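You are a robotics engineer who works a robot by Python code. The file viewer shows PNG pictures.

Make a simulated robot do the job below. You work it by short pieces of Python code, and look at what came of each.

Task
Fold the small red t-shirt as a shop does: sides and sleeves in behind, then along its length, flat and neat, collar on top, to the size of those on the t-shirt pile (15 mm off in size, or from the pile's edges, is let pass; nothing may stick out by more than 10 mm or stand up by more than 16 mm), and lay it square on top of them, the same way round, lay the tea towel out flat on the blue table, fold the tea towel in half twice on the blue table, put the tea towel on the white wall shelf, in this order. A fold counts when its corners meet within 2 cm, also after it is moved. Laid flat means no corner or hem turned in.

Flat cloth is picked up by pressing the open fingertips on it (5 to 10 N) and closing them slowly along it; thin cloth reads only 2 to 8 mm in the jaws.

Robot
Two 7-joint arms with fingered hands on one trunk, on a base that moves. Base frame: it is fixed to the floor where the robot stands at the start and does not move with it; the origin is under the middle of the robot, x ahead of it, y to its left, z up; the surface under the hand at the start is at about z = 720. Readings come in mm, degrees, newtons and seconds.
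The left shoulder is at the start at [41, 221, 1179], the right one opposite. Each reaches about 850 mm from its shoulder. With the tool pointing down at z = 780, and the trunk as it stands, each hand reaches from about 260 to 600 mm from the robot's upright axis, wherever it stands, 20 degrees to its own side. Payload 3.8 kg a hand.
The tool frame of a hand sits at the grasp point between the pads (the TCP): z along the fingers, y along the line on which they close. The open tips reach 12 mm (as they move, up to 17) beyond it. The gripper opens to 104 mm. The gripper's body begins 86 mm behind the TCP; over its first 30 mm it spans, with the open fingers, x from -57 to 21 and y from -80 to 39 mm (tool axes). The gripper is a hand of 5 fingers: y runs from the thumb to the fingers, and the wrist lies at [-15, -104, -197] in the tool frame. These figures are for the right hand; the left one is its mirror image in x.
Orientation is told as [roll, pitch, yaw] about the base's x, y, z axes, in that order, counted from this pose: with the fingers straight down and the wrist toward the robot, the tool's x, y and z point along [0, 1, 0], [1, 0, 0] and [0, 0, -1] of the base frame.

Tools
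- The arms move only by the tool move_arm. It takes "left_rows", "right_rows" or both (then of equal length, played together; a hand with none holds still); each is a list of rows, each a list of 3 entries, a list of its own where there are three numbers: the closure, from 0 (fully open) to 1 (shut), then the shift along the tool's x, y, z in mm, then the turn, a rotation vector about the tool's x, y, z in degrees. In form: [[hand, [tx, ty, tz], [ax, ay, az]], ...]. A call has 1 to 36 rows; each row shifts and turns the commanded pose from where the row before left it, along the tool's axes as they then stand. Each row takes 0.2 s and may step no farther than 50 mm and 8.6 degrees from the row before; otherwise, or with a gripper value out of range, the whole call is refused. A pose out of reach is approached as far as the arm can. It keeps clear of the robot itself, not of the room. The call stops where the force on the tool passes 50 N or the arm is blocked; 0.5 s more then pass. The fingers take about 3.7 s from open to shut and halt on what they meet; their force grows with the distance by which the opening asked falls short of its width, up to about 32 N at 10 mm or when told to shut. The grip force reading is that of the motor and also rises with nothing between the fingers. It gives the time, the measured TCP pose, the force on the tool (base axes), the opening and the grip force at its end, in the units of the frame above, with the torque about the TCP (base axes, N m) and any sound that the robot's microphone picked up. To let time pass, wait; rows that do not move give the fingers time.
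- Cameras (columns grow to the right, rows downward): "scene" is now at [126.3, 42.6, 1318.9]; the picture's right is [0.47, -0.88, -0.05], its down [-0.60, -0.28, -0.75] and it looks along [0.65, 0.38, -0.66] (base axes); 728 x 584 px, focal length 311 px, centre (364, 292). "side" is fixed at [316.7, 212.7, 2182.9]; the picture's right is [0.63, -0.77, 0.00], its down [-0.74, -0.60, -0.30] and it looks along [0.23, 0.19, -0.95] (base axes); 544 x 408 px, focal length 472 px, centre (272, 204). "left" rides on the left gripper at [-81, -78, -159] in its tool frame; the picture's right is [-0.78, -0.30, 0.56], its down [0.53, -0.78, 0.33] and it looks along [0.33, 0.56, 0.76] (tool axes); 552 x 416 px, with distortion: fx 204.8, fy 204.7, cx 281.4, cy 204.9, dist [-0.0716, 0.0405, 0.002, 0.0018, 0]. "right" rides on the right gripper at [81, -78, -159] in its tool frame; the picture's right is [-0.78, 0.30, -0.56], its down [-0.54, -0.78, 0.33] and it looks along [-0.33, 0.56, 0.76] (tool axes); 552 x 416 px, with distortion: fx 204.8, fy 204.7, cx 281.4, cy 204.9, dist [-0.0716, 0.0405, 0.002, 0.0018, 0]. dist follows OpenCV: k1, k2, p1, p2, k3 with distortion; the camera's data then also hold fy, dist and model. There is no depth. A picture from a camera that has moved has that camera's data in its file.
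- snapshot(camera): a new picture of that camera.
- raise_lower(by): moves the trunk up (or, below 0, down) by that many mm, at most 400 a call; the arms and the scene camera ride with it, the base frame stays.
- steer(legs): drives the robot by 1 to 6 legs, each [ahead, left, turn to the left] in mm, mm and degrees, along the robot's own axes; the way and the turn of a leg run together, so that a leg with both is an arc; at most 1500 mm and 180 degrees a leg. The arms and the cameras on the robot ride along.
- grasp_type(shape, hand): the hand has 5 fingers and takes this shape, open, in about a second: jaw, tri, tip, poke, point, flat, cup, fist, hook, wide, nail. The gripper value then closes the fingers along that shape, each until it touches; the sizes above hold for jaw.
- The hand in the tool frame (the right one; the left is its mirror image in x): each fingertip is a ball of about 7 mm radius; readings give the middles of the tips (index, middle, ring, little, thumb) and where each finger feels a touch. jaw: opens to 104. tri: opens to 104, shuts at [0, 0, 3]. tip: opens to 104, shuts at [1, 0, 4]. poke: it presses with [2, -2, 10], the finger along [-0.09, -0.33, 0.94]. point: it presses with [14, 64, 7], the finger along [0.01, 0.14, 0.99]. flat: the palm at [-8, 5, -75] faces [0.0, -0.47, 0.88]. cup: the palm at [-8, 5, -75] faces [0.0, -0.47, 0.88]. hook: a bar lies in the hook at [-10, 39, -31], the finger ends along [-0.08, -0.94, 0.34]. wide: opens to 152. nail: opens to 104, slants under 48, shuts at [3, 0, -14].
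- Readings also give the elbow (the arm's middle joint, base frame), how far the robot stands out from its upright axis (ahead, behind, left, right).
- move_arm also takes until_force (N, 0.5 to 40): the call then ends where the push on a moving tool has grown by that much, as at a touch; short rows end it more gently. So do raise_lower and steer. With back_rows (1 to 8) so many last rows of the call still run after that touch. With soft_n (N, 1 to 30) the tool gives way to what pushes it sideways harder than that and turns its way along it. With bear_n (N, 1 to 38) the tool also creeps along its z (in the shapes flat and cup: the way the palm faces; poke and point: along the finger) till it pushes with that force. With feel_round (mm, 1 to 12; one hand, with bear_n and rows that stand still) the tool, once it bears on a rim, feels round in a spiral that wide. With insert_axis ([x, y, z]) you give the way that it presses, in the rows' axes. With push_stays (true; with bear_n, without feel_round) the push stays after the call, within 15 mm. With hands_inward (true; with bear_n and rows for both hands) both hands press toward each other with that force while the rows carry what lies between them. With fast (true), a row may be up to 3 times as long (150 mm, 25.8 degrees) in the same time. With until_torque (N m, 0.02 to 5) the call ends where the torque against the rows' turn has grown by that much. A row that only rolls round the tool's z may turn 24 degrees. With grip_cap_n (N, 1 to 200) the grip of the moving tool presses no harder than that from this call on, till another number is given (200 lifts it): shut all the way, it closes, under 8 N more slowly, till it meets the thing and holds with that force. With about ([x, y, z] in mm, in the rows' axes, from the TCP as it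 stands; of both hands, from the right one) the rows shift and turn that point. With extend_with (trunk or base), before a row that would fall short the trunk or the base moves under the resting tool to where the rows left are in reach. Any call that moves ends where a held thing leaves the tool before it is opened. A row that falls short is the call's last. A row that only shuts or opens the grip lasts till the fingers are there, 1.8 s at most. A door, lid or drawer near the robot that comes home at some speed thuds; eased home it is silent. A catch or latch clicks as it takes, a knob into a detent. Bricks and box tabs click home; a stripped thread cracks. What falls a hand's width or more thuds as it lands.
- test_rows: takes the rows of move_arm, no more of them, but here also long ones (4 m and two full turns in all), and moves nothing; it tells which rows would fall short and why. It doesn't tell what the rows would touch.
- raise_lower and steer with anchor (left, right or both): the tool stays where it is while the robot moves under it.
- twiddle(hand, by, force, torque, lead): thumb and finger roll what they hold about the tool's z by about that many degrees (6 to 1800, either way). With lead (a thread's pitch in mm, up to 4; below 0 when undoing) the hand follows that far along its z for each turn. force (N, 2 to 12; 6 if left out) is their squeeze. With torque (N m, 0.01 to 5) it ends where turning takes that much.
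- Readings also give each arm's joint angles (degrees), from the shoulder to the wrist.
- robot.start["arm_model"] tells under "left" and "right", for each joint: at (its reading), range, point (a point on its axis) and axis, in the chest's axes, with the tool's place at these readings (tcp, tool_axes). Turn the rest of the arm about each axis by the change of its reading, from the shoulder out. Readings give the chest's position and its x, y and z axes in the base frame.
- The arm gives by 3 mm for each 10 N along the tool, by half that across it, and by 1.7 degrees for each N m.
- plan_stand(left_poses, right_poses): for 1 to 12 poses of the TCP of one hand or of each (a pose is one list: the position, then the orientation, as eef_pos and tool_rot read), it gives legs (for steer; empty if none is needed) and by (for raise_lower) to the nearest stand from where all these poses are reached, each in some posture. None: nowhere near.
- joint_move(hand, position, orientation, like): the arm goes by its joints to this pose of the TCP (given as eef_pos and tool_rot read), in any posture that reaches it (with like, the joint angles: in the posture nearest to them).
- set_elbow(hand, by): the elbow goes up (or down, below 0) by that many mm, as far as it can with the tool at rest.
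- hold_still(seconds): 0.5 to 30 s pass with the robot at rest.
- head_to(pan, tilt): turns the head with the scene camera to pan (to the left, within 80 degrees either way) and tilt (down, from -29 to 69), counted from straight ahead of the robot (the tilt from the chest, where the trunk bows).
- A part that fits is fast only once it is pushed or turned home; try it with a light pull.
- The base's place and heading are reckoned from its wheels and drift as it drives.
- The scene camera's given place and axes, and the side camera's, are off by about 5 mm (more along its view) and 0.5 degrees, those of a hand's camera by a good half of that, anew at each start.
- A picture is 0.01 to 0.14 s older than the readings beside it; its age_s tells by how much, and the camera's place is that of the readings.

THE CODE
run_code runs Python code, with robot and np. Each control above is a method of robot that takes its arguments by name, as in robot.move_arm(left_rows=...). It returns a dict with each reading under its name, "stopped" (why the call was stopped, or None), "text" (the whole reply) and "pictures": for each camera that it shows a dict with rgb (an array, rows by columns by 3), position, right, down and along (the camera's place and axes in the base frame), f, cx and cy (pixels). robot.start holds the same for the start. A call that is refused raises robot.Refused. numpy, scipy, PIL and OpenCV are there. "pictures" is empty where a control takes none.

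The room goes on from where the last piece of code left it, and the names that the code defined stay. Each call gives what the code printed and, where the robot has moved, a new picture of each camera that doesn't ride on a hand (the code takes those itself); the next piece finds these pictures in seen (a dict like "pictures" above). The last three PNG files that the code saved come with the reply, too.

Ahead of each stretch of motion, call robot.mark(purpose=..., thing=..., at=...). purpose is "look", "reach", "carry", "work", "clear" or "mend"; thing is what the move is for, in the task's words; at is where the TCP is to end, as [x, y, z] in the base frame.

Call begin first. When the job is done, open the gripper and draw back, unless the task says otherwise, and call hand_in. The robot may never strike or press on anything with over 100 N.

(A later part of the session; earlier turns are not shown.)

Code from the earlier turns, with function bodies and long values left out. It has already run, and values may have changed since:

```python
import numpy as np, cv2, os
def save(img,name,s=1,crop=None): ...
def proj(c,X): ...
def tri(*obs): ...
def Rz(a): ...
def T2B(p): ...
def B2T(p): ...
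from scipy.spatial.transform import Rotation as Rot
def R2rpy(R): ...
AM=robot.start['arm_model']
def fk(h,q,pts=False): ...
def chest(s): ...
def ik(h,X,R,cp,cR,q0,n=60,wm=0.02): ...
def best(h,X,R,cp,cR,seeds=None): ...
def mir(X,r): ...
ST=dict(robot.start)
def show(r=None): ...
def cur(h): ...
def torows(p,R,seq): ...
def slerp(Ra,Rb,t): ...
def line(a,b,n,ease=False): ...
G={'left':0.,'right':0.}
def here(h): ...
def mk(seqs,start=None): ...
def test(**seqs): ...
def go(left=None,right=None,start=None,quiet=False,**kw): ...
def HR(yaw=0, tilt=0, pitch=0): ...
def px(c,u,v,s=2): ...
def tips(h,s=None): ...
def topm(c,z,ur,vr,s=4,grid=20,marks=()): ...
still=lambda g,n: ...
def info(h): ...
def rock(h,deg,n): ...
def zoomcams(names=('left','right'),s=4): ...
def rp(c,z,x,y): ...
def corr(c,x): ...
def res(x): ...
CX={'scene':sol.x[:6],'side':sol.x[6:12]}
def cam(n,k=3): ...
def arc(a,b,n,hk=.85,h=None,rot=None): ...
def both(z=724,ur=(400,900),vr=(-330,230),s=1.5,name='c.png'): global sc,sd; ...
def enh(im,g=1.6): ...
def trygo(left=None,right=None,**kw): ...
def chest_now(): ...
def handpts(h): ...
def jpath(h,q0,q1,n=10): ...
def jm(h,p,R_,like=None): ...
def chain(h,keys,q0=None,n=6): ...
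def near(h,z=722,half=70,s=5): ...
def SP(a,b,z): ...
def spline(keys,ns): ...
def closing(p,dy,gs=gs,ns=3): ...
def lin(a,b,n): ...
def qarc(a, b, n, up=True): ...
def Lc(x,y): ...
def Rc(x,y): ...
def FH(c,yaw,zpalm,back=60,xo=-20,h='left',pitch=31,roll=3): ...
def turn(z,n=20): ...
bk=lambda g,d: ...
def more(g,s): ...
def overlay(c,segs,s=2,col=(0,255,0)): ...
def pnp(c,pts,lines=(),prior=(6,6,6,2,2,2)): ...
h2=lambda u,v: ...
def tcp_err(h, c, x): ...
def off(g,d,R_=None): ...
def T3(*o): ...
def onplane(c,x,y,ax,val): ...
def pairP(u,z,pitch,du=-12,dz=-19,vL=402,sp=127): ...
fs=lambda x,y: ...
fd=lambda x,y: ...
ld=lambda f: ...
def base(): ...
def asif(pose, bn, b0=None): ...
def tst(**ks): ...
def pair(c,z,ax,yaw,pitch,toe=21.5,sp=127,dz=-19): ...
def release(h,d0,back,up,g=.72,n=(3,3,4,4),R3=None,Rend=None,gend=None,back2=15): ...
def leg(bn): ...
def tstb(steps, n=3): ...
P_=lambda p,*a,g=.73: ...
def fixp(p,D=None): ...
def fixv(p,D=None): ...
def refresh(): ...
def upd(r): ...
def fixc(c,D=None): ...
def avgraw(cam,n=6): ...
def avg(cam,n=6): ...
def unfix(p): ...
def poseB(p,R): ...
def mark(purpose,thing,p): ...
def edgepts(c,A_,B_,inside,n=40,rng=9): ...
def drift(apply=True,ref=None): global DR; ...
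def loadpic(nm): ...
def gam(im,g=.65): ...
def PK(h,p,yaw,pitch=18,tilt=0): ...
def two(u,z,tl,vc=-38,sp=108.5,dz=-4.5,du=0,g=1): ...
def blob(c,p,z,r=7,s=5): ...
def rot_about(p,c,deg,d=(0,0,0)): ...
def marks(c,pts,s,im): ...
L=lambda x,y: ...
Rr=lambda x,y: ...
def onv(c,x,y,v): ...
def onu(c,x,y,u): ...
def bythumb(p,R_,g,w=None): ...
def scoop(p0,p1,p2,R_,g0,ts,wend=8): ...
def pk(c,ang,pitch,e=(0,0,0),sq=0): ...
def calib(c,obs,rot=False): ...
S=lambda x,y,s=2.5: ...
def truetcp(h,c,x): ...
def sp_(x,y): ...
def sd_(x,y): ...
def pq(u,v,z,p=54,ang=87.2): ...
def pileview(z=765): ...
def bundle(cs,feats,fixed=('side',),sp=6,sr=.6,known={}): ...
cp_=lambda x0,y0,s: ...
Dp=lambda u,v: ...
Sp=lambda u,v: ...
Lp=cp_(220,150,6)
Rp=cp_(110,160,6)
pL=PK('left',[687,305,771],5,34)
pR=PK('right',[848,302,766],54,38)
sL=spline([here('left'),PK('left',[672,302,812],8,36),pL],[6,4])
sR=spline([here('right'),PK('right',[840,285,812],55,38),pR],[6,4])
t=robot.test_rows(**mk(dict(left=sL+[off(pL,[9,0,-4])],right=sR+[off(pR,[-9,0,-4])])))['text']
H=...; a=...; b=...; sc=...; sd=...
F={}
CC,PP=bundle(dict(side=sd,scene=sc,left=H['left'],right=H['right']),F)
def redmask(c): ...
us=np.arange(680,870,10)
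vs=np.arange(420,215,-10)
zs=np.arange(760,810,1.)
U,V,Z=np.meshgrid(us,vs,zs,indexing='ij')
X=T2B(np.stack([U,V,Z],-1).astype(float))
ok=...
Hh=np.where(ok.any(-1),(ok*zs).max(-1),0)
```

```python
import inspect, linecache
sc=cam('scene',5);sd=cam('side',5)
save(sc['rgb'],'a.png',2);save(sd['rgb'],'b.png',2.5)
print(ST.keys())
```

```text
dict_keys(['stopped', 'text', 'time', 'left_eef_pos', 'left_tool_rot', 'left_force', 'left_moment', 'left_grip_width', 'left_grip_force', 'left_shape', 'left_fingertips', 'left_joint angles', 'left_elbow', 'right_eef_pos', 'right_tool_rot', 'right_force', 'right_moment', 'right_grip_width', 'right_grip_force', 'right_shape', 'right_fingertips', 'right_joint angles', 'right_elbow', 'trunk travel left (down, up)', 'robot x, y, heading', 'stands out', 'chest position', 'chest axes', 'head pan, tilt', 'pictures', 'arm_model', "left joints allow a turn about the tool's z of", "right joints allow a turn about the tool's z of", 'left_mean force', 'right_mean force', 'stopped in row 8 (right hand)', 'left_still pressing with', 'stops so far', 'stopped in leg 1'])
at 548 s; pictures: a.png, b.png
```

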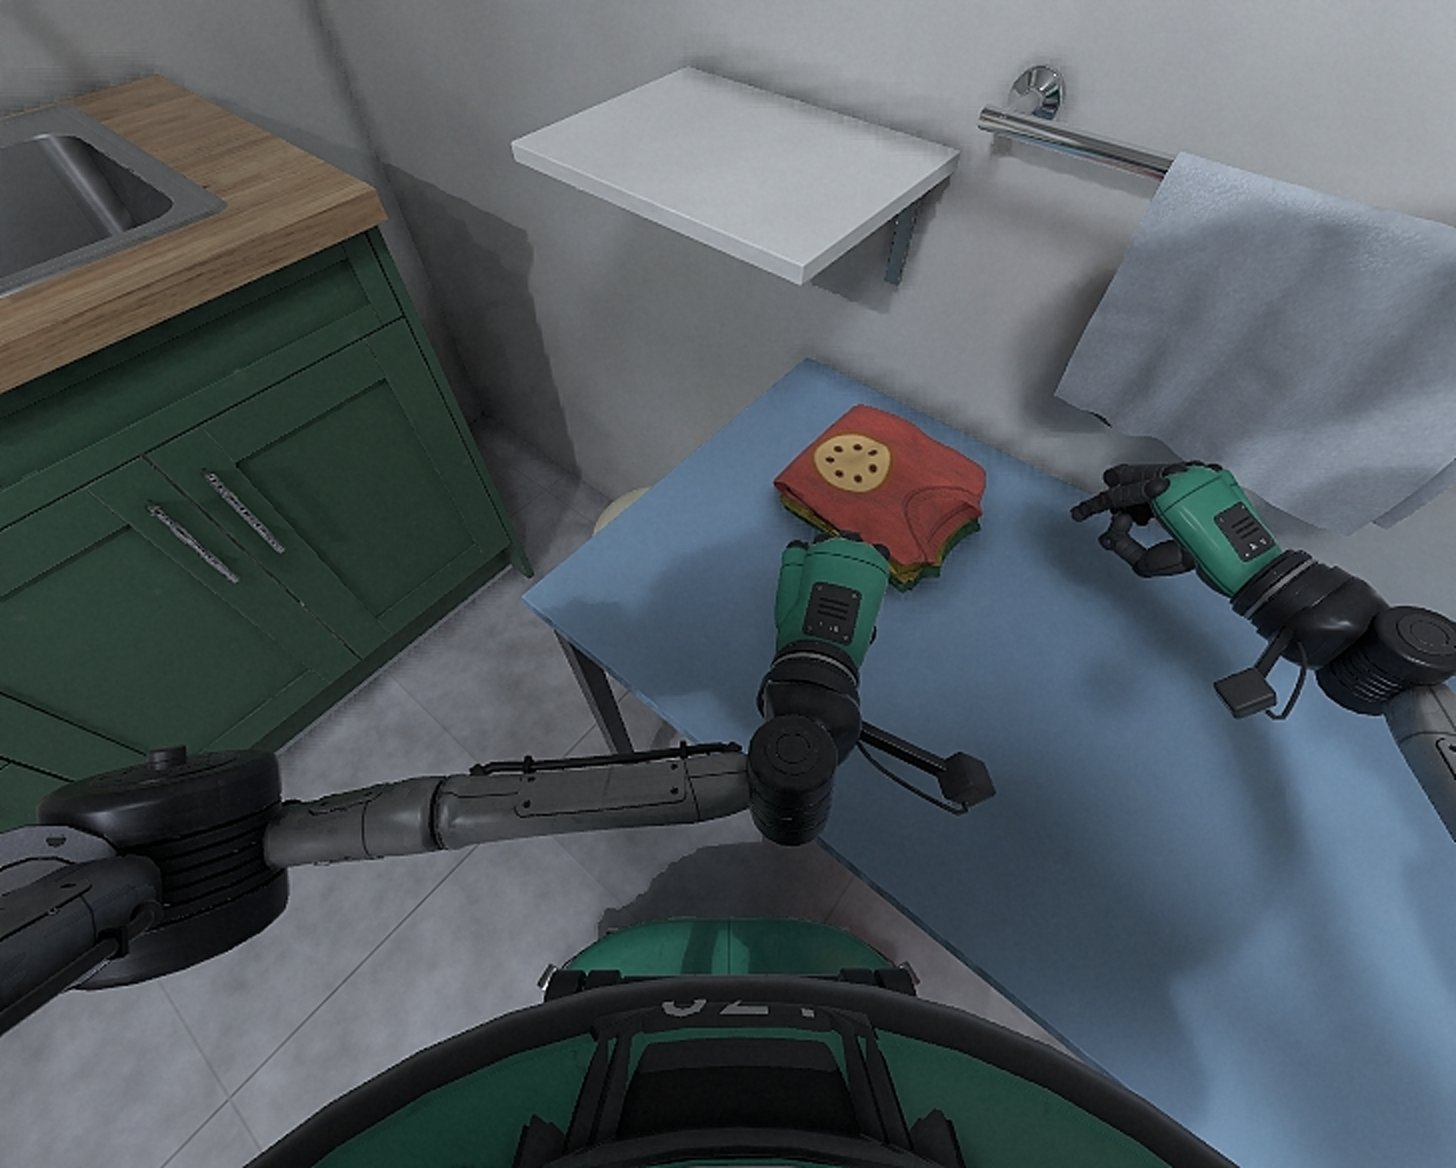

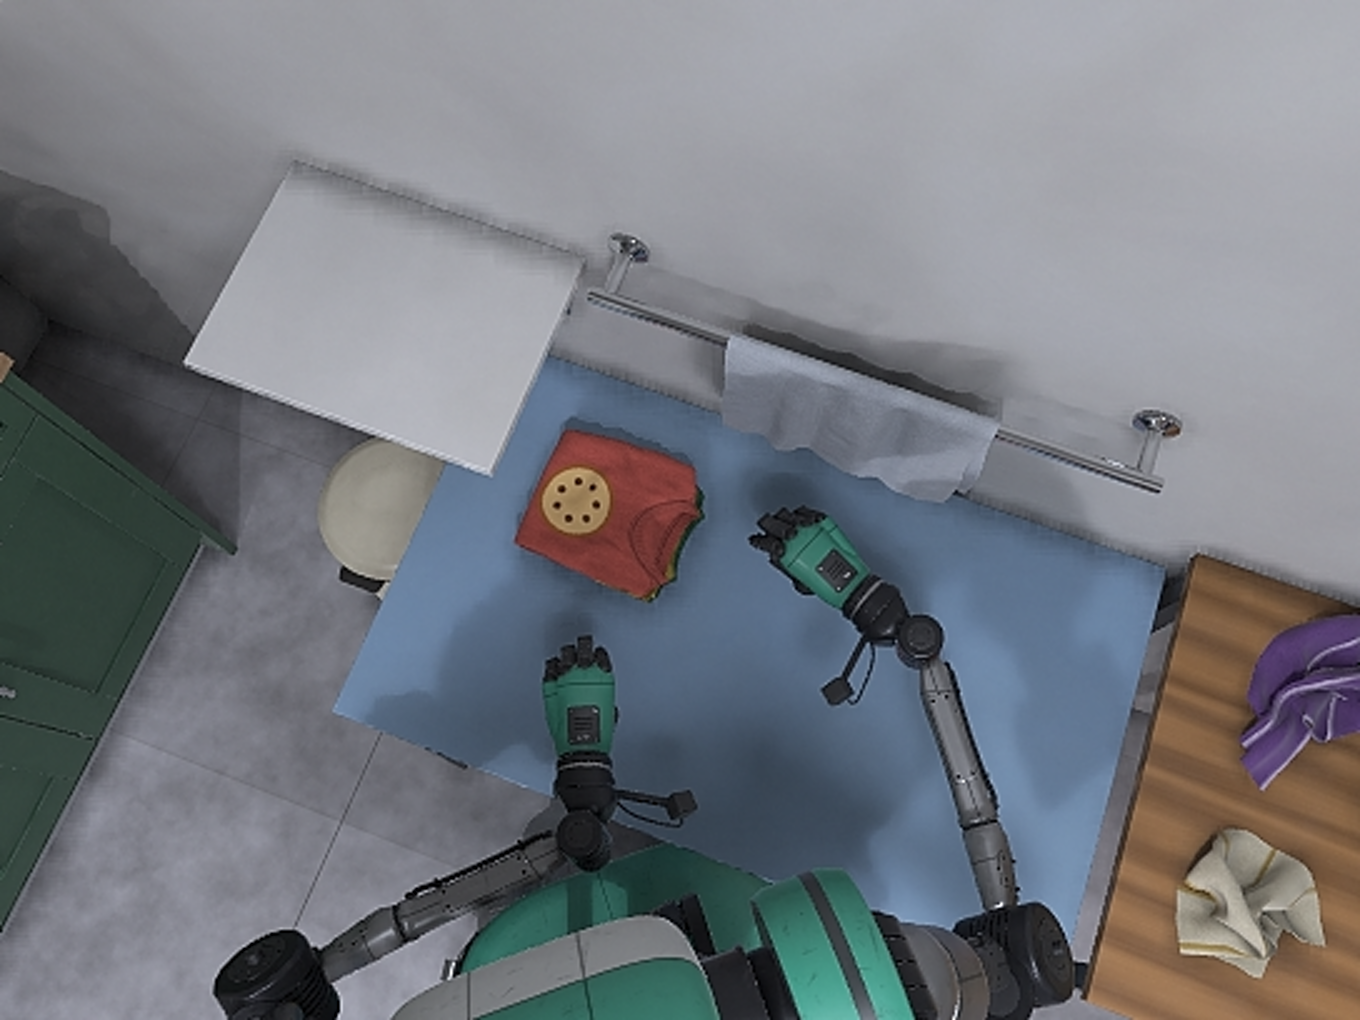

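```python
sd=cam('side',10)
save(sd['rgb'],'a.png',6,(420,200,544,408))
save(sd['rgb'],'b.png',7,(270,110,420,220))
p0=robot.start['pictures']
print(p0.keys())
save(p0['scene']['rgb'],'c.png',2)
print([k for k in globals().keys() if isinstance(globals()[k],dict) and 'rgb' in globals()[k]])
```

```text
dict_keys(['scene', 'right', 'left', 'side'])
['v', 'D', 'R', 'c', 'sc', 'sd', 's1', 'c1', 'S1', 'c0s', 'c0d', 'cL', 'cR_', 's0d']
at 548 s; pictures: a.png, b.png, c.png
```

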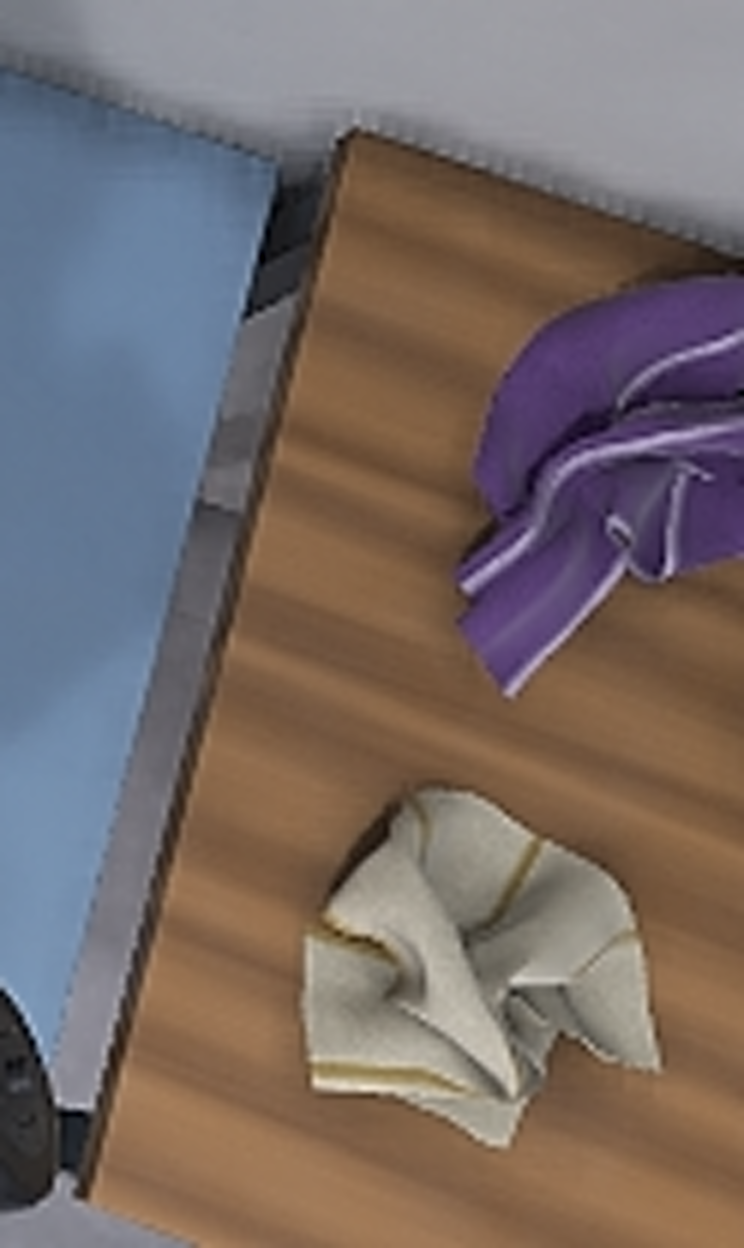

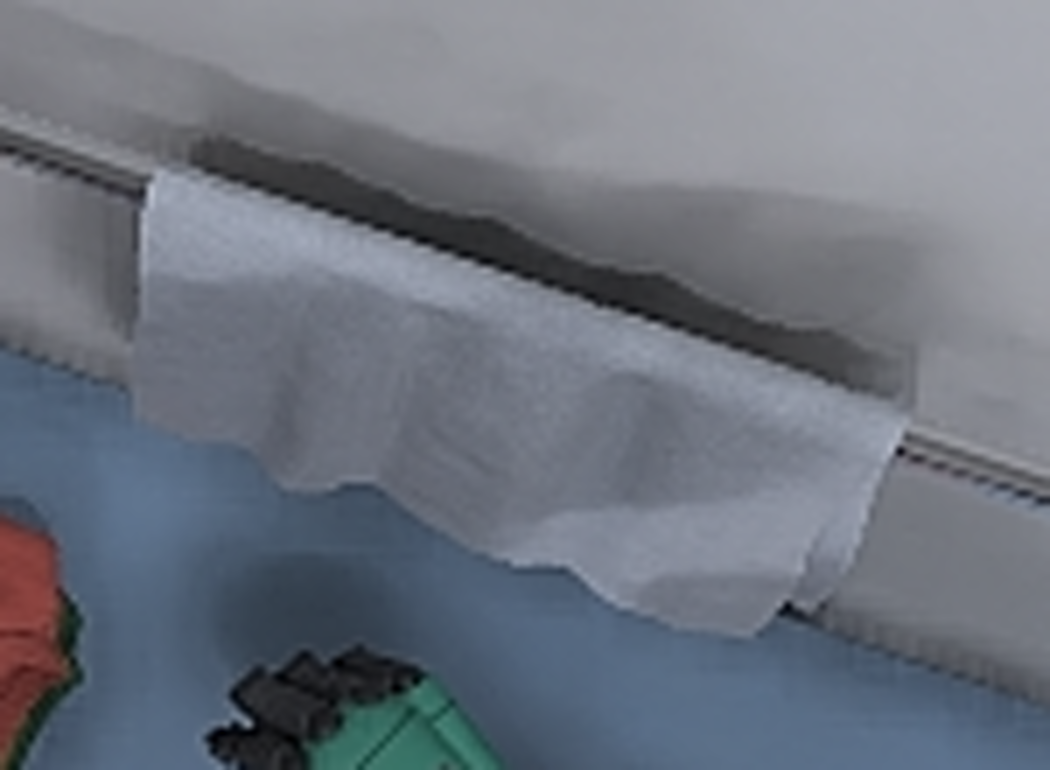

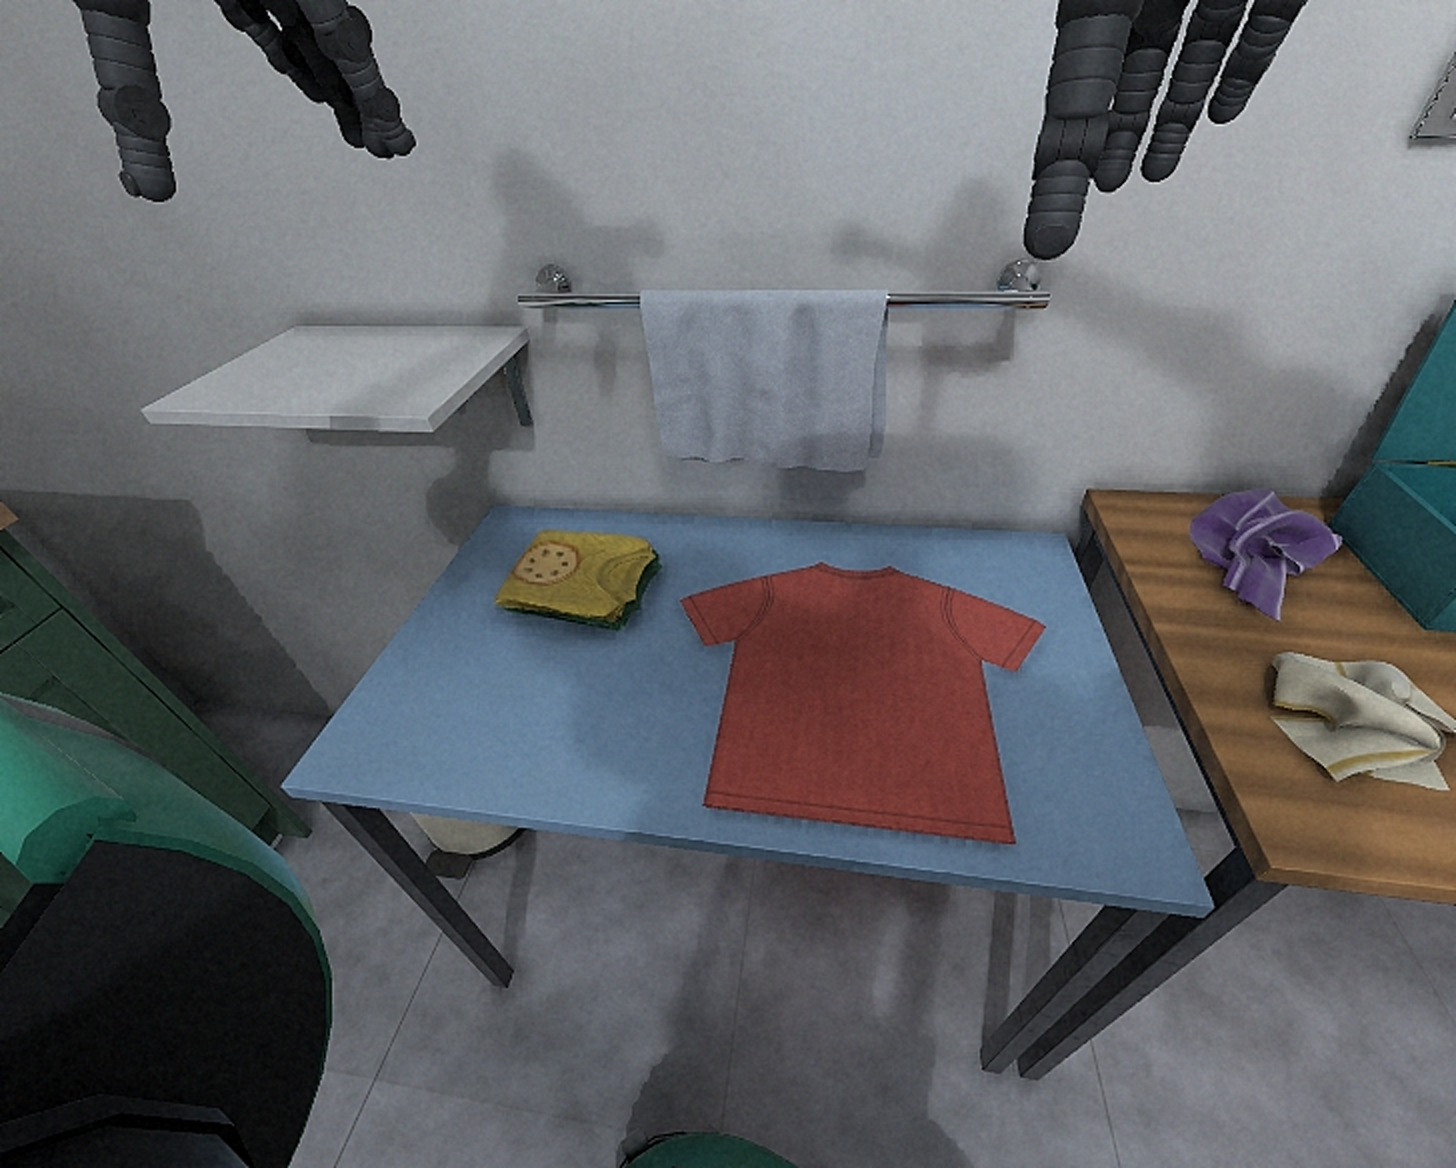

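```python
sc=cam('scene',10);sd=cam('side',10)
print(CX.keys())
s0=corr(p0['scene'],CX['scene'])
save(enh(sc['rgb'][60:290,500:728]),'a.png',5)
save(enh(s0['rgb'][130:250,305:460]),'b.png',8)
cl=avg('left',6);cr=avg('right',6)
save(np.hstack([cl['rgb'],cr['rgb']]),'c.png',1.5)
for h in ('left','right'): print(h,AM[h]['range'])
print(ST['trunk travel left (down, up)'],ST['stands out'])
```

```text
dict_keys(['scene', 'side'])
left [[-66.0, 170.0], [-23.0, 147.0], [-147.0, 147.0], [2.0, 144.0], [-164.0, 164.0], [-115.0, 115.0], [-172.0, 172.0]]
right [[-66.0, 170.0], [-23.0, 147.0], [-147.0, 147.0], [2.0, 144.0], [-164.0, 164.0], [-115.0, 115.0], [-172.0, 172.0]]
[-258.0, 198.0] [520.0, 380.0, 340.0, 500.0]
at 548 s; pictures: a.png, b.png, c.png
```

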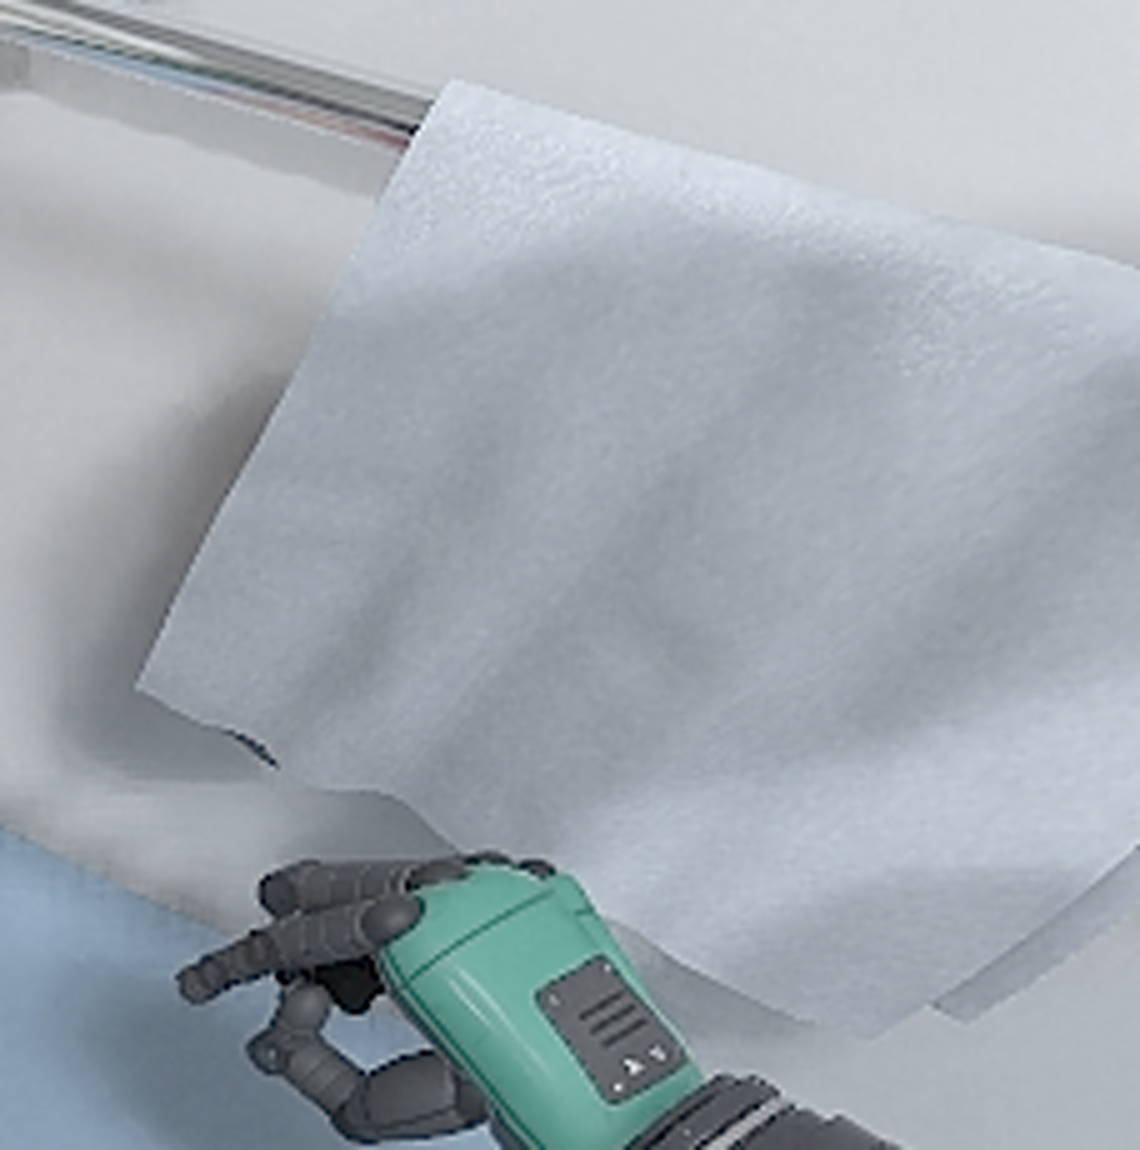

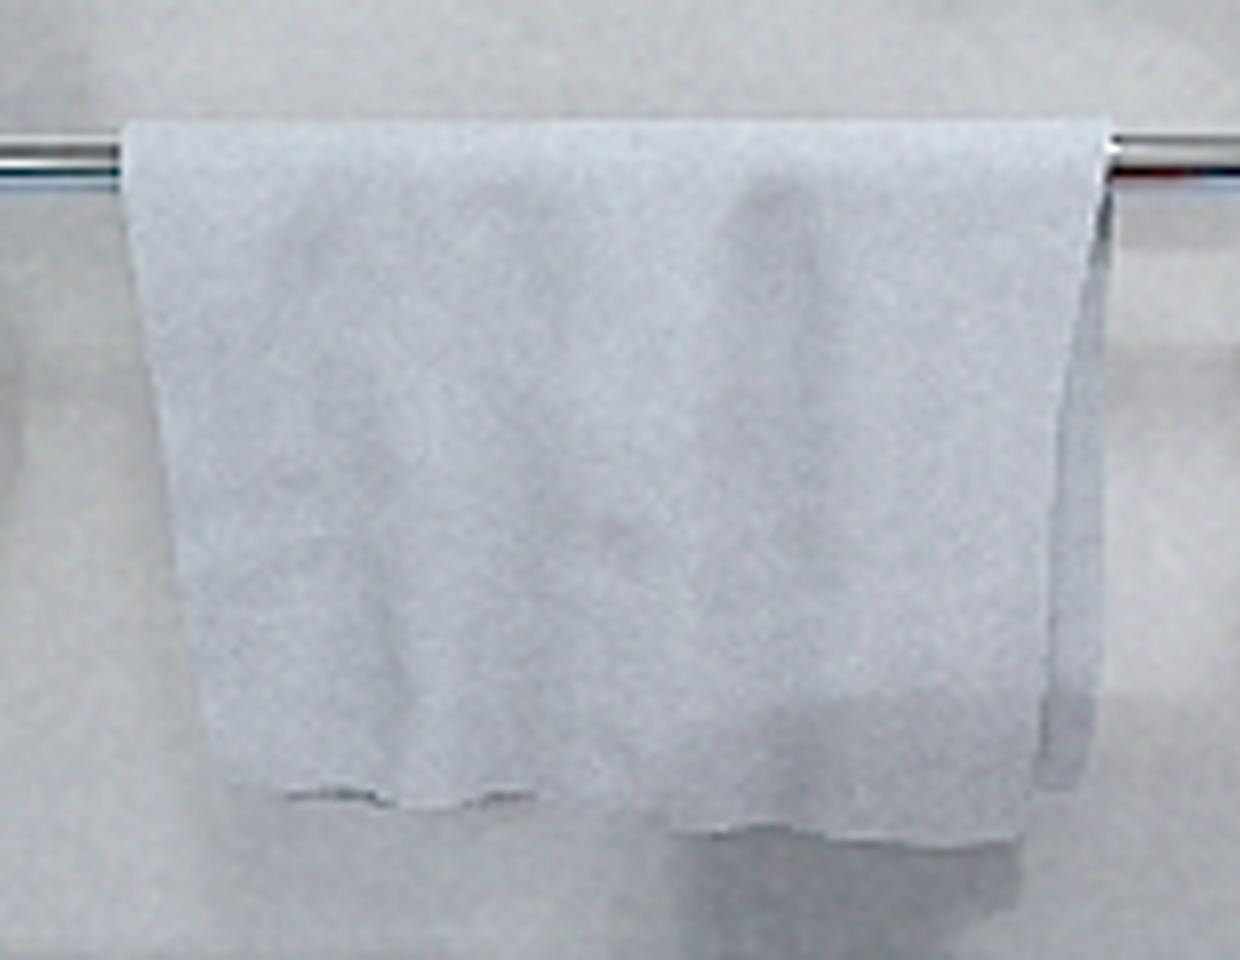

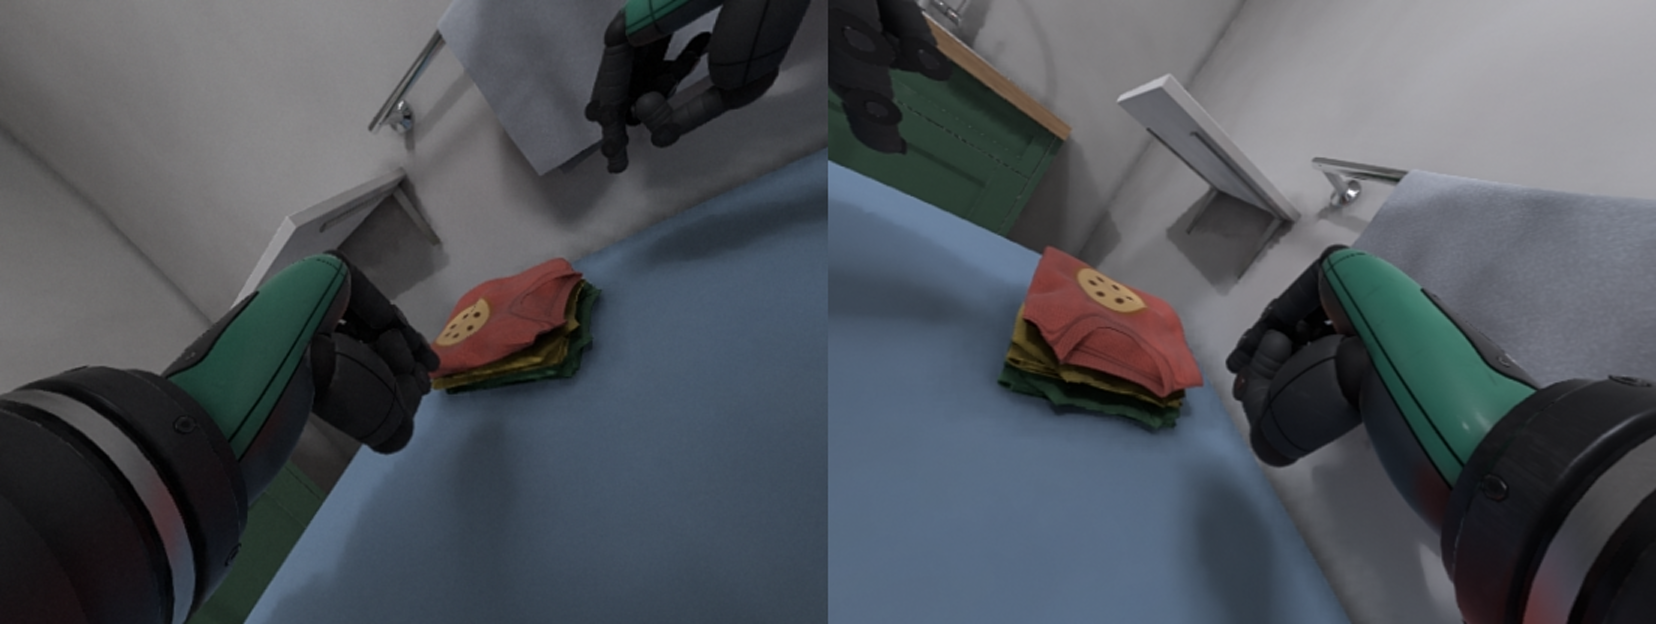

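```python
def px(x0,y0,s,x,y): return (x0+(x+.5)/s-.5,y0+(y+.5)/s-.5)
A_=lambda x,y:(sc,*px(500,60,5,x,y));B_=lambda x,y:(s0,*px(305,130,8,x,y));C_=lambda x,y:(sd,*px(270,110,7,x,y))
for n,o in dict(FL=[A_(136,688),B_(207,778),C_(135,415),(cl,360.5,117)],FL3=[A_(136,688),B_(207,778),C_(135,415)],FR=[A_(870,1040),B_(1024,838),C_(752,636)],BR=[A_(965,1023),B_(1088,790),C_(820,612)],TL=[A_(455,80),B_(124,122),C_(152,172)],TR=[B_(1108,120),C_(905,415)]).items():
    X,e=tri(*o);print(n,B2T(X).round(1),e)
save(enh(cl['rgb'][0:150,280:552]),'a.png',5)
print(robot.start['text'][:2500])
```

```text
FL [885.7 215.6 876.7] [6.8, 6.5, 3.3, 2.3]
FL3 [887.4 216.6 874.6] [7.3, 6.1, 2.3]
FR [884.  -62.7 862.1] [6.5, 3.6, 3.2]
BR [900.6 -84.2 871.2] [5.9, 4.4, 2.2]
TL [ 896.6  219.6 1089.8] [7.0, 3.9, 3.4]
TR [ 898.1  -62.5 1087.6] [1.1, 1.1]
time: 0.0
left_eef_pos: [342.0, 389.5, 1280.5]
left_tool_rot: [0.3, -0.4, -0.2]
left_force: [0.0, 0.0, 0.0]
left_moment: [0.0, 0.0, 0.0]
left_grip_width: 103.7
left_grip_force: 0.0
left_shape: jaw
left_fingertips: [[-6.0, 58.4, 2.4], [10.9, 58.5, 4.8], [27.7, 60.5, 0.1], [42.6, 57.0, -18.7], [-0.2, -59.0, 2.5]]
left_joint angles: [157.2, 86.9, -94.4, 111.1, 98.3, -107.5, 25.1]
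left_elbow: [64.9, 511.0, 1217.9]
right_eef_pos: [427.8, 60.2, 1263.5]
right_tool_rot: [0.2, 0.4, -0.1]
right_force: [0.0, 0.0, 0.0]
right_moment: [0.0, 0.0, 0.0]
right_grip_width: 103.7
right_grip_force: 0.0
right_shape: jaw
right_fingertips: [[5.9, 58.4, 3.0], [-10.6, 59.0, 5.0], [-28.5, 58.6, 0.0], [-42.3, 57.3, -18.9], [-0.5, -59.3, 1.8]]
right_joint angles: [154.0, 13.0, -104.5, 90.2, -69.1, 80.9, -106.9]
right_elbow: [202.1, -259.0, 1422.1]
trunk travel left (down, up): [-255.0, 201.0]
robot x, y, heading: [-1.4, 4.6, 0.0]
stands out: [500.0, 320.0, 570.0, 320.0]
chest position: [1.3, 0.1, 1183.5]
chest axes: [[0.9942, 0.0, -0.1073], [0.0, 1.0, -0.0001], [0.1073, 0.0001, 0.9942]]
head pan, tilt: [28.0, 36.0]
at 548 s; pictures: a.png
```

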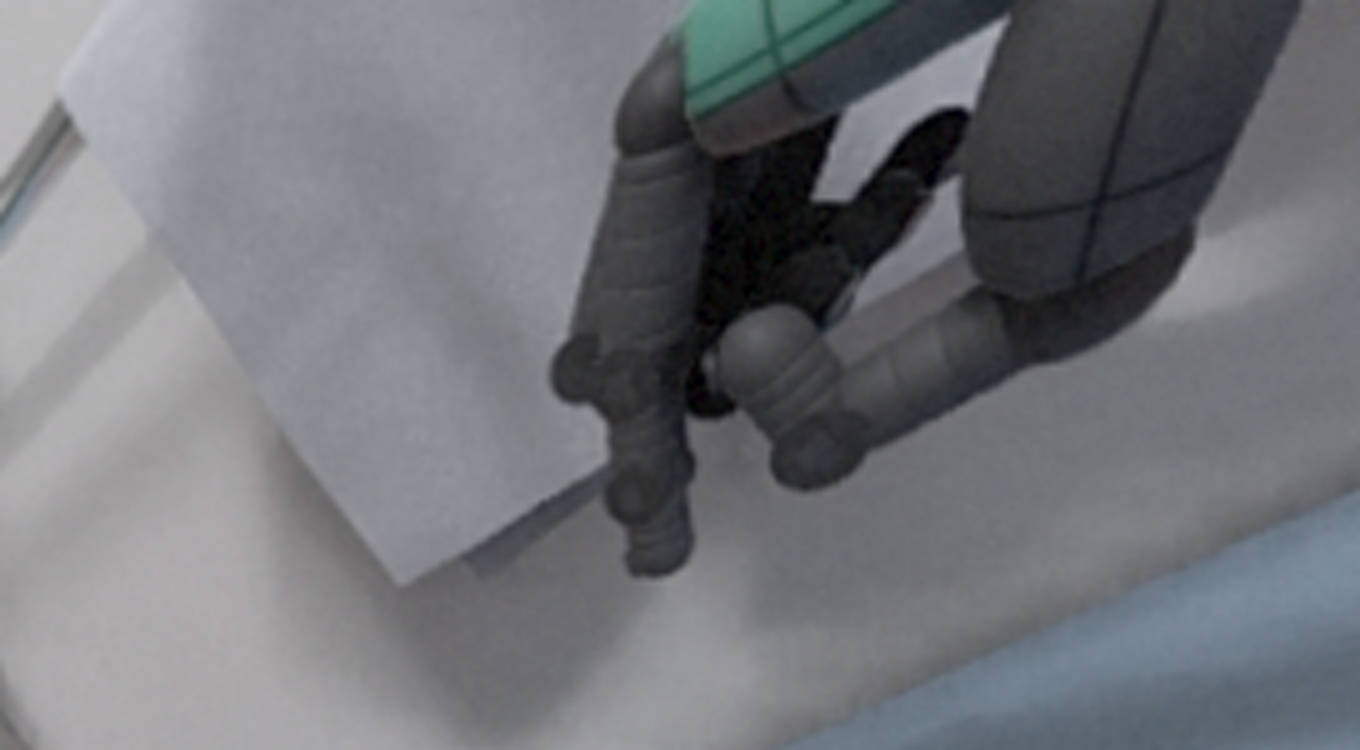

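```python
for n,o in dict(FL=[B_(207,778),C_(135,415),(cl,*px(280,0,5,401,587))],FR=[B_(1024,838),C_(752,636)],BR=[B_(1088,790),C_(820,612)],TL=[B_(124,122),C_(152,172),(cl,*px(280,0,5,58,85))]).items():
    X,e=tri(*o);print(n,B2T(X).round(1),e)
print('BL',[onu(cl,*px(280,0,5,484,580),u).round() for u in (900,908,916)])
for h in ('left','right'):
    print(h,np.round(AM[h]['point']),np.round(AM[h]['axis'],2),AM[h]['at'],np.round(AM[h]['tcp']))
print(chest_now(),base())
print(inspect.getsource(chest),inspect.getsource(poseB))
ks=sorted([k for k in linecache.cache if k.startswith('code')],key=lambda s:int(s[4:]))
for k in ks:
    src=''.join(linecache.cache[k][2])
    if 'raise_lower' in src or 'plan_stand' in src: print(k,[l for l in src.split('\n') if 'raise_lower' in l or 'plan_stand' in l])
```

```text
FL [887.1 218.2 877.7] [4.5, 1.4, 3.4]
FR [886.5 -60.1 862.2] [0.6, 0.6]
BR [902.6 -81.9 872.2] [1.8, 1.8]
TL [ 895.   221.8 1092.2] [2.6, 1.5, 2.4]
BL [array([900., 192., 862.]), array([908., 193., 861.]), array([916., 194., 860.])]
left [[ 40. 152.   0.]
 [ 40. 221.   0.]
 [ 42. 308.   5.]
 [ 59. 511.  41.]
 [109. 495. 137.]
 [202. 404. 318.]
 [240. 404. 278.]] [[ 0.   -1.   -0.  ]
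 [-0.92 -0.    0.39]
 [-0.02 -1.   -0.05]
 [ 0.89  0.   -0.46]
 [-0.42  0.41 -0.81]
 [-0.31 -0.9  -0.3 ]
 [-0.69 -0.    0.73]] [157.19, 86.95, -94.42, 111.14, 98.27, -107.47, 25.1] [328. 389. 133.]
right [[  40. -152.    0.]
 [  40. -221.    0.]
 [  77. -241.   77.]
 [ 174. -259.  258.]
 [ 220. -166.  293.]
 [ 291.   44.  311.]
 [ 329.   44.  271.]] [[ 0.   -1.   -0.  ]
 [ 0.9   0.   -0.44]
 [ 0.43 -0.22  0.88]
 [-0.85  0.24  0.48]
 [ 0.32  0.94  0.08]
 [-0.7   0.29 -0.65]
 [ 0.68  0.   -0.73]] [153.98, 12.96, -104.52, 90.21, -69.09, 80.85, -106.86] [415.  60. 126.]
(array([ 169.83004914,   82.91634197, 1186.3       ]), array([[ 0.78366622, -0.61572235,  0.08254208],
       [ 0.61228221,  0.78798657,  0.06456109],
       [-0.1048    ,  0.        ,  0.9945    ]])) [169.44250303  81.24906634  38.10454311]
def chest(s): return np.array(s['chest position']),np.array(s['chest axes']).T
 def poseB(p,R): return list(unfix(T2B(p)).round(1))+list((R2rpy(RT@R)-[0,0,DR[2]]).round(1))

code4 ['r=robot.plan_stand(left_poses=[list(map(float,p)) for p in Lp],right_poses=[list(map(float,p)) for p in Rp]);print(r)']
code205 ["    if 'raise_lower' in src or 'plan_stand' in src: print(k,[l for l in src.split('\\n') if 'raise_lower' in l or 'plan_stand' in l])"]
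at 548 s; pictures: none, as the robot has not moved
```

```python
def vchest(st,dz=0,bow=6.05):
    return np.array([st[0]+1,st[1],1186+dz]),Rz(np.radians(st[2]))@Rot.from_euler('y',bow,degrees=True).as_matrix()
def ZY(z,y):
    z=np.array(z,float);z/=np.linalg.norm(z);y=np.array(y,float);y-=z*(y@z);y/=np.linalg.norm(y);return np.stack([np.cross(y,z),y,z],1)
rng=np.random.default_rng(0)
def allik(h,p,R_,st,dz=0,n=14):
    cp,cR=vchest(st,dz);lo,hi=np.array(AM[h]['range']).T;o=[]
    for i in range(n):
        q,e,a,m=ik(h,p,R_,cp,cR,lo+(hi-lo)*(.15+.7*rng.random(7)),50)
        if e+3*a<4 and not any(abs(q-x[0]).max()<45 for x in o): o.append((q.round(),round(m)))
    return o
def vchain(h,keys,q0,n=5,dz=0):
    # keys: (stand,p,R)
    qq=np.array(q0,float);prev=None
    for st,p,R_ in keys:
        worst=0;mm=999
        for t in ([1.] if prev is None else np.arange(1,n+1)/n):
            a=prev or (st,p,R_);s=np.array(a[0],float)*(1-t)+np.array(st,float)*t;cp,cR=vchest(s,dz)
            qq,e,aa,m=ik(h,np.array(a[1],float)*(1-t)+np.array(p,float)*t,slerp(a[2],R_,t),cp,cR,qq,25);worst=max(worst,e+3*aa);mm=min(mm,m)
        x,r,PP,AX=fk(h,qq,True)
        print('  ',h[0],np.round(p),qq.round(),'err',round(worst),'margin',round(mm),'elb',(cp+cR@PP[3]).round(),'wr',(cp+cR@PP[5]).round());prev=(st,p,R_)
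    return qq
st=(214,78,0)
for al in (20,35,50):
  for dn in (0,20):
    a=np.radians(al);d=np.radians(dn)
    RR=ZY([np.sin(a)*np.cos(d),np.cos(a)*np.cos(d),-np.sin(d)],[np.cos(a),-np.sin(a),0])
    print(al,dn,allik('right',[886,-46,877],RR,st))
def ps(L=None,R_=None):
    kw={}
    if L: kw['left_poses']=[list(map(float,poseB(p[0],p[1]))) for p in L]
    if R_: kw['right_poses']=[list(map(float,poseB(p[0],p[1]))) for p in R_]
    return robot.plan_stand(**kw)
print(ps([P_([875,50,730],-87,0,0)],[P_([875,-200,726],87,0,0)]))
for yaw in (87,60,45):
  for dz in (0,-100,-200):
    print(yaw,dz,allik('right',[875,-200,726],HR(yaw,0,0),(214,-75,0),dz,6))
```

```text
20 0 [(array([ 62.,  37., -90.,  60.,  64.,  32., 100.]), 57), (array([  66.,   37.,  -98.,   60., -109.,  -35.,  -82.]), 49), (array([ 30.,   2.,   8.,  60.,  96., -41., -10.]), 25)]
20 20 [(array([  44.,   37.,  -50.,   73.,  -85.,    9., -147.]), 25), (array([ 29.,   6.,   1.,  73.,  61., -40.,  18.]), 29), (array([ 58.,  43., -74.,  73.,  46.,   3.,  98.]), 66), (array([ 99., -19., 146.,  73., 157.,  66., 120.]), 1)]
35 0 [(array([  32.,   28.,  -42.,   72., -112.,  -13., -119.]), 51), (array([ 22.,  -0.,   1.,  72.,  98., -19.,  -9.]), 23), (array([  59.,   38.,  -90.,   71.,  -75.,  -36., -122.]), 50)]
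35 20 [(array([ 72.,  44., -99.,  83., 148.,  28.,  15.]), 16), (array([ 25.,  17., -19.,  83.,  23., -22.,  77.]), 40), (array([  87.,   40., -121.,   83.,  -34.,  -34., -148.]), 24), (array([  22.,    7.,   -8.,   83., -150.,   26., -124.]), 14)]
50 0 [(array([ 33.,  27., -50.,  76., 110.,  33.,  22.]), 50), (array([  18.,   -3.,   -5.,   76., -131.,   -3., -141.]), 20), (array([18., -3., -5., 76., 52.,  3., 37.]), 20), (array([ 18.,  -7.,  -0.,  76., -33.,   2., 116.]), 16)]
50 20 [(array([ 19.,   1., -10.,  87., -15., -27.,  97.]), 24), (array([ 35.,  30., -47.,  87., 155.,  38., -31.]), 9), (array([  91.,   33., -126.,   87.,  -13.,  -53., -155.]), 17)]
{'stopped': None, 'text': 'legs: [[0.0, -150.0, 0.0], [0.0, 0.0, -30.0]]\nby: -200.0', 'legs': [[0.0, -150.0, 0.0], [0.0, 0.0, -30.0]], 'by': -200.0, 'pictures': {}}
87 0 []
87 -100 []
87 -200 []
60 0 []
60 -100 [(array([ 89., -19., 114.,  40., 113.,  66.,  85.]), 4), (array([ 67.,  16., -48.,  40.,  76., -63., -54.]), 38), (array([ 72.,  20., -66.,  40., -87.,  57., 127.]), 38)]
60 -200 [(array([ 69.,  18., -39.,  52.,  69., -75., -44.]), 40)]
45 0 [(array([  62.,   12.,  -56.,   30., -101.,   44.,  134.]), 28), (array([ 77., -16., 112.,  30., 119.,  49.,  95.]), 7), (array([ 55.,  -2.,   2.,  30.,  28., -55., -57.]), 21), (array([  75.,   14., -104.,   30.,  -52.,   33.,  130.]), 28)]
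45 -100 [(array([  93.,   25., -117.,   54.,  -54.,   32.,  147.]), 25), (array([  61.,   20.,  -46.,   54., -116.,   58.,  150.]), 22)]
45 -200 [(array([ 66.,  22., -41.,  63.,  61., -70., -23.]), 45)]
at 548 s; pictures: scene, side
```

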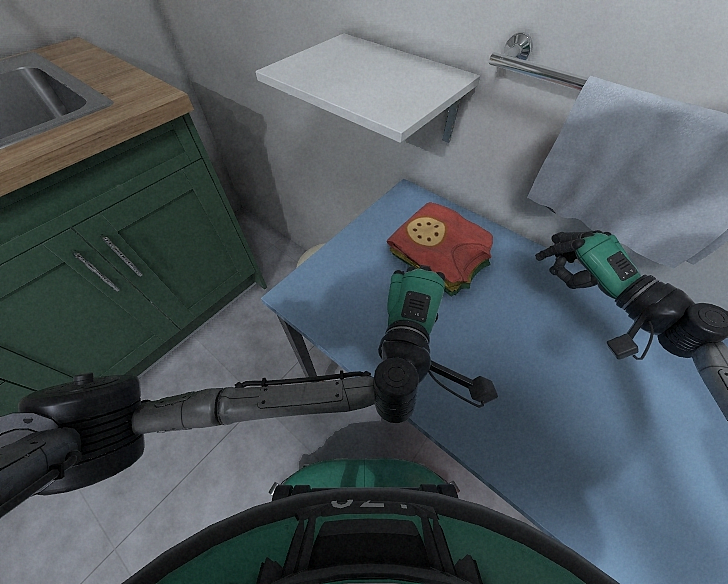

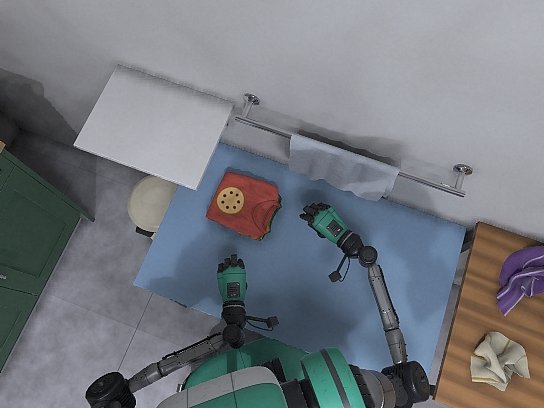

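```python
def HS(h,al,dn=0,ro=0):
    # side pinch: fingers point inward, turned by al toward the wall and dn downward; ro 0 = thumb toward robot, 90 = thumb on top
    s=1 if h=='right' else -1;a,d,r=np.radians([al,dn,ro])
    z=np.array([np.sin(a)*np.cos(d),s*np.cos(a)*np.cos(d),-np.sin(d)]);yh=np.array([np.cos(a),-s*np.sin(a),0]);yd=np.array([-np.sin(a)*np.sin(d),-s*np.cos(a)*np.sin(d),-np.cos(d)])
    return ZY(z,np.cos(r)*yh+np.sin(r)*yd)
b0=tuple(base());st=(214,-60,0);st2=(40,-60,0)
for h,v0,v1,zg in (('right',-45,-184,879),('left',202,64,893)):
    s=1 if h=='right' else -1
    p,R_=cur(h)
    ks=[(b0,p,R_),(st,p,R_),(st,[820,v0-s*50,zg+15],HS(h,45,10,0)),(st,[888,v0,zg],HS(h,45,10,0)),(st,[740,v0-20,980],HS(h,45,10,55)),(st,[700,v0-60,1300],HS(h,45,0,75)),(st,[690,v0-90,1500],HS(h,45,-10,75)),
        (st,[870,v1,1175],HS(h,45,10,80)),(st,[650,v1,950],HS(h,45,20,85)),(st2,[650,v1,950],HS(h,45,20,85)),(st2,[430,v1,745],HS(h,45,30,90))]
    vchain(h,ks,ST[h+'_joint angles'])
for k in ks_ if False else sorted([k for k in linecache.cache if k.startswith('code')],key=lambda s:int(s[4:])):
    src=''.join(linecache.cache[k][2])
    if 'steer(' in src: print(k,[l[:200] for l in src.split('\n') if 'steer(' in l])
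```

```text
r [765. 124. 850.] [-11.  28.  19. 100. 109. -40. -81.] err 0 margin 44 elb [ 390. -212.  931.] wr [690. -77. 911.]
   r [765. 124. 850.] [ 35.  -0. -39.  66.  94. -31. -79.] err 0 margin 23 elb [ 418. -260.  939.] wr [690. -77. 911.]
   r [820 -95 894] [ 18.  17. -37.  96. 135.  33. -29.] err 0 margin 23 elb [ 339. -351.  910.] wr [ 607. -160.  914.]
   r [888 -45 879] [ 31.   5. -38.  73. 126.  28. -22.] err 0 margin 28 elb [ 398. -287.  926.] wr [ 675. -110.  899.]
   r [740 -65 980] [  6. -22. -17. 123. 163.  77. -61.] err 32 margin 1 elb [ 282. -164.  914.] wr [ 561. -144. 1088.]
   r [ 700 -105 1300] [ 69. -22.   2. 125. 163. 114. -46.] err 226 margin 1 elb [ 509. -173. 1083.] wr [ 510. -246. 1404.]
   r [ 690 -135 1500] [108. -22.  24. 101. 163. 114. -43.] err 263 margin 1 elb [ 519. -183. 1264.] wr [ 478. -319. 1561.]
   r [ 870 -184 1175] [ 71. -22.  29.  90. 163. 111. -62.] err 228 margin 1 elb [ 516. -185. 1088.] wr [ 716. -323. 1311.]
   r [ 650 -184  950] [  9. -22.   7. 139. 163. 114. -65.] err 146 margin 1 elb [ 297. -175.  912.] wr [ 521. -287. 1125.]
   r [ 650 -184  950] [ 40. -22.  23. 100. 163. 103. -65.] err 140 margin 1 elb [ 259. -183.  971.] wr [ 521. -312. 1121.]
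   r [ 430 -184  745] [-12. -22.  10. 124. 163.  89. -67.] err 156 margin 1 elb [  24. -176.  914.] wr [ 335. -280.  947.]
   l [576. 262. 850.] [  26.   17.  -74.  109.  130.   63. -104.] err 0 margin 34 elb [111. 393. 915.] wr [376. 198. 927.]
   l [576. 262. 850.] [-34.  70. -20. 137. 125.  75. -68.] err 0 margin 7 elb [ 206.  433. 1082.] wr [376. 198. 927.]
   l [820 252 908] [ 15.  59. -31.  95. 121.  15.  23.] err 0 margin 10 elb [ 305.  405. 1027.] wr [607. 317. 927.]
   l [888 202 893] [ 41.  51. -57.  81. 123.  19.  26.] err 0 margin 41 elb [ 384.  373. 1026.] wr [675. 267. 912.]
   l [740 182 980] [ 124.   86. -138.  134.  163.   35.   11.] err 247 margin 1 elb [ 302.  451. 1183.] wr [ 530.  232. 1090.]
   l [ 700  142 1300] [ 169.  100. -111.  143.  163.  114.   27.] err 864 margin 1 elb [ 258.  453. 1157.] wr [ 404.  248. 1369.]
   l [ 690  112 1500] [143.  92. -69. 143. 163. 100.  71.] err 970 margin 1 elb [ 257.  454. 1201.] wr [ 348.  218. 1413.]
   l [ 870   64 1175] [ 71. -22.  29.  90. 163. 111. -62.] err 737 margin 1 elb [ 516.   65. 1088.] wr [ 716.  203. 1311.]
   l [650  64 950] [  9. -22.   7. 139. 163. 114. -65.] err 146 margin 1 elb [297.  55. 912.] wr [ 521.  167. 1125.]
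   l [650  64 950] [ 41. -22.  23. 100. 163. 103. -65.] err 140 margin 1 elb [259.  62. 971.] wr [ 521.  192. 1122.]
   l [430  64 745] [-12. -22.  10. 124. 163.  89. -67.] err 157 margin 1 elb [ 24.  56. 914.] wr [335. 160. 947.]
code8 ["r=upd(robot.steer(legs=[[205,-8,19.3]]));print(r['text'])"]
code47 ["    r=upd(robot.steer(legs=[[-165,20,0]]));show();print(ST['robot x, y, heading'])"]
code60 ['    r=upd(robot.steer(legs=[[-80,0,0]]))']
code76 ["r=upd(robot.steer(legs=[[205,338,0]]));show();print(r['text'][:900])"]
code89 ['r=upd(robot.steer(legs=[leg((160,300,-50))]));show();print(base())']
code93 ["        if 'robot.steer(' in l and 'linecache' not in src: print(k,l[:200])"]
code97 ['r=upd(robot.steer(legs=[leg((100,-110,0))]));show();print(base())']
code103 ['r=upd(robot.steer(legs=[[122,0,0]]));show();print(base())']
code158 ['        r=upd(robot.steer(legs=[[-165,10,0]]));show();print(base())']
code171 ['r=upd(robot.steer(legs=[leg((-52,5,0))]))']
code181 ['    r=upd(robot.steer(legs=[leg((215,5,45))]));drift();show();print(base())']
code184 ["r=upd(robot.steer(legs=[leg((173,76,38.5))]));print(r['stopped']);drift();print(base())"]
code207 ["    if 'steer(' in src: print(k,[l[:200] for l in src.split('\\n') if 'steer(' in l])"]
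at 548 s; pictures: none, as the robot has not moved
```

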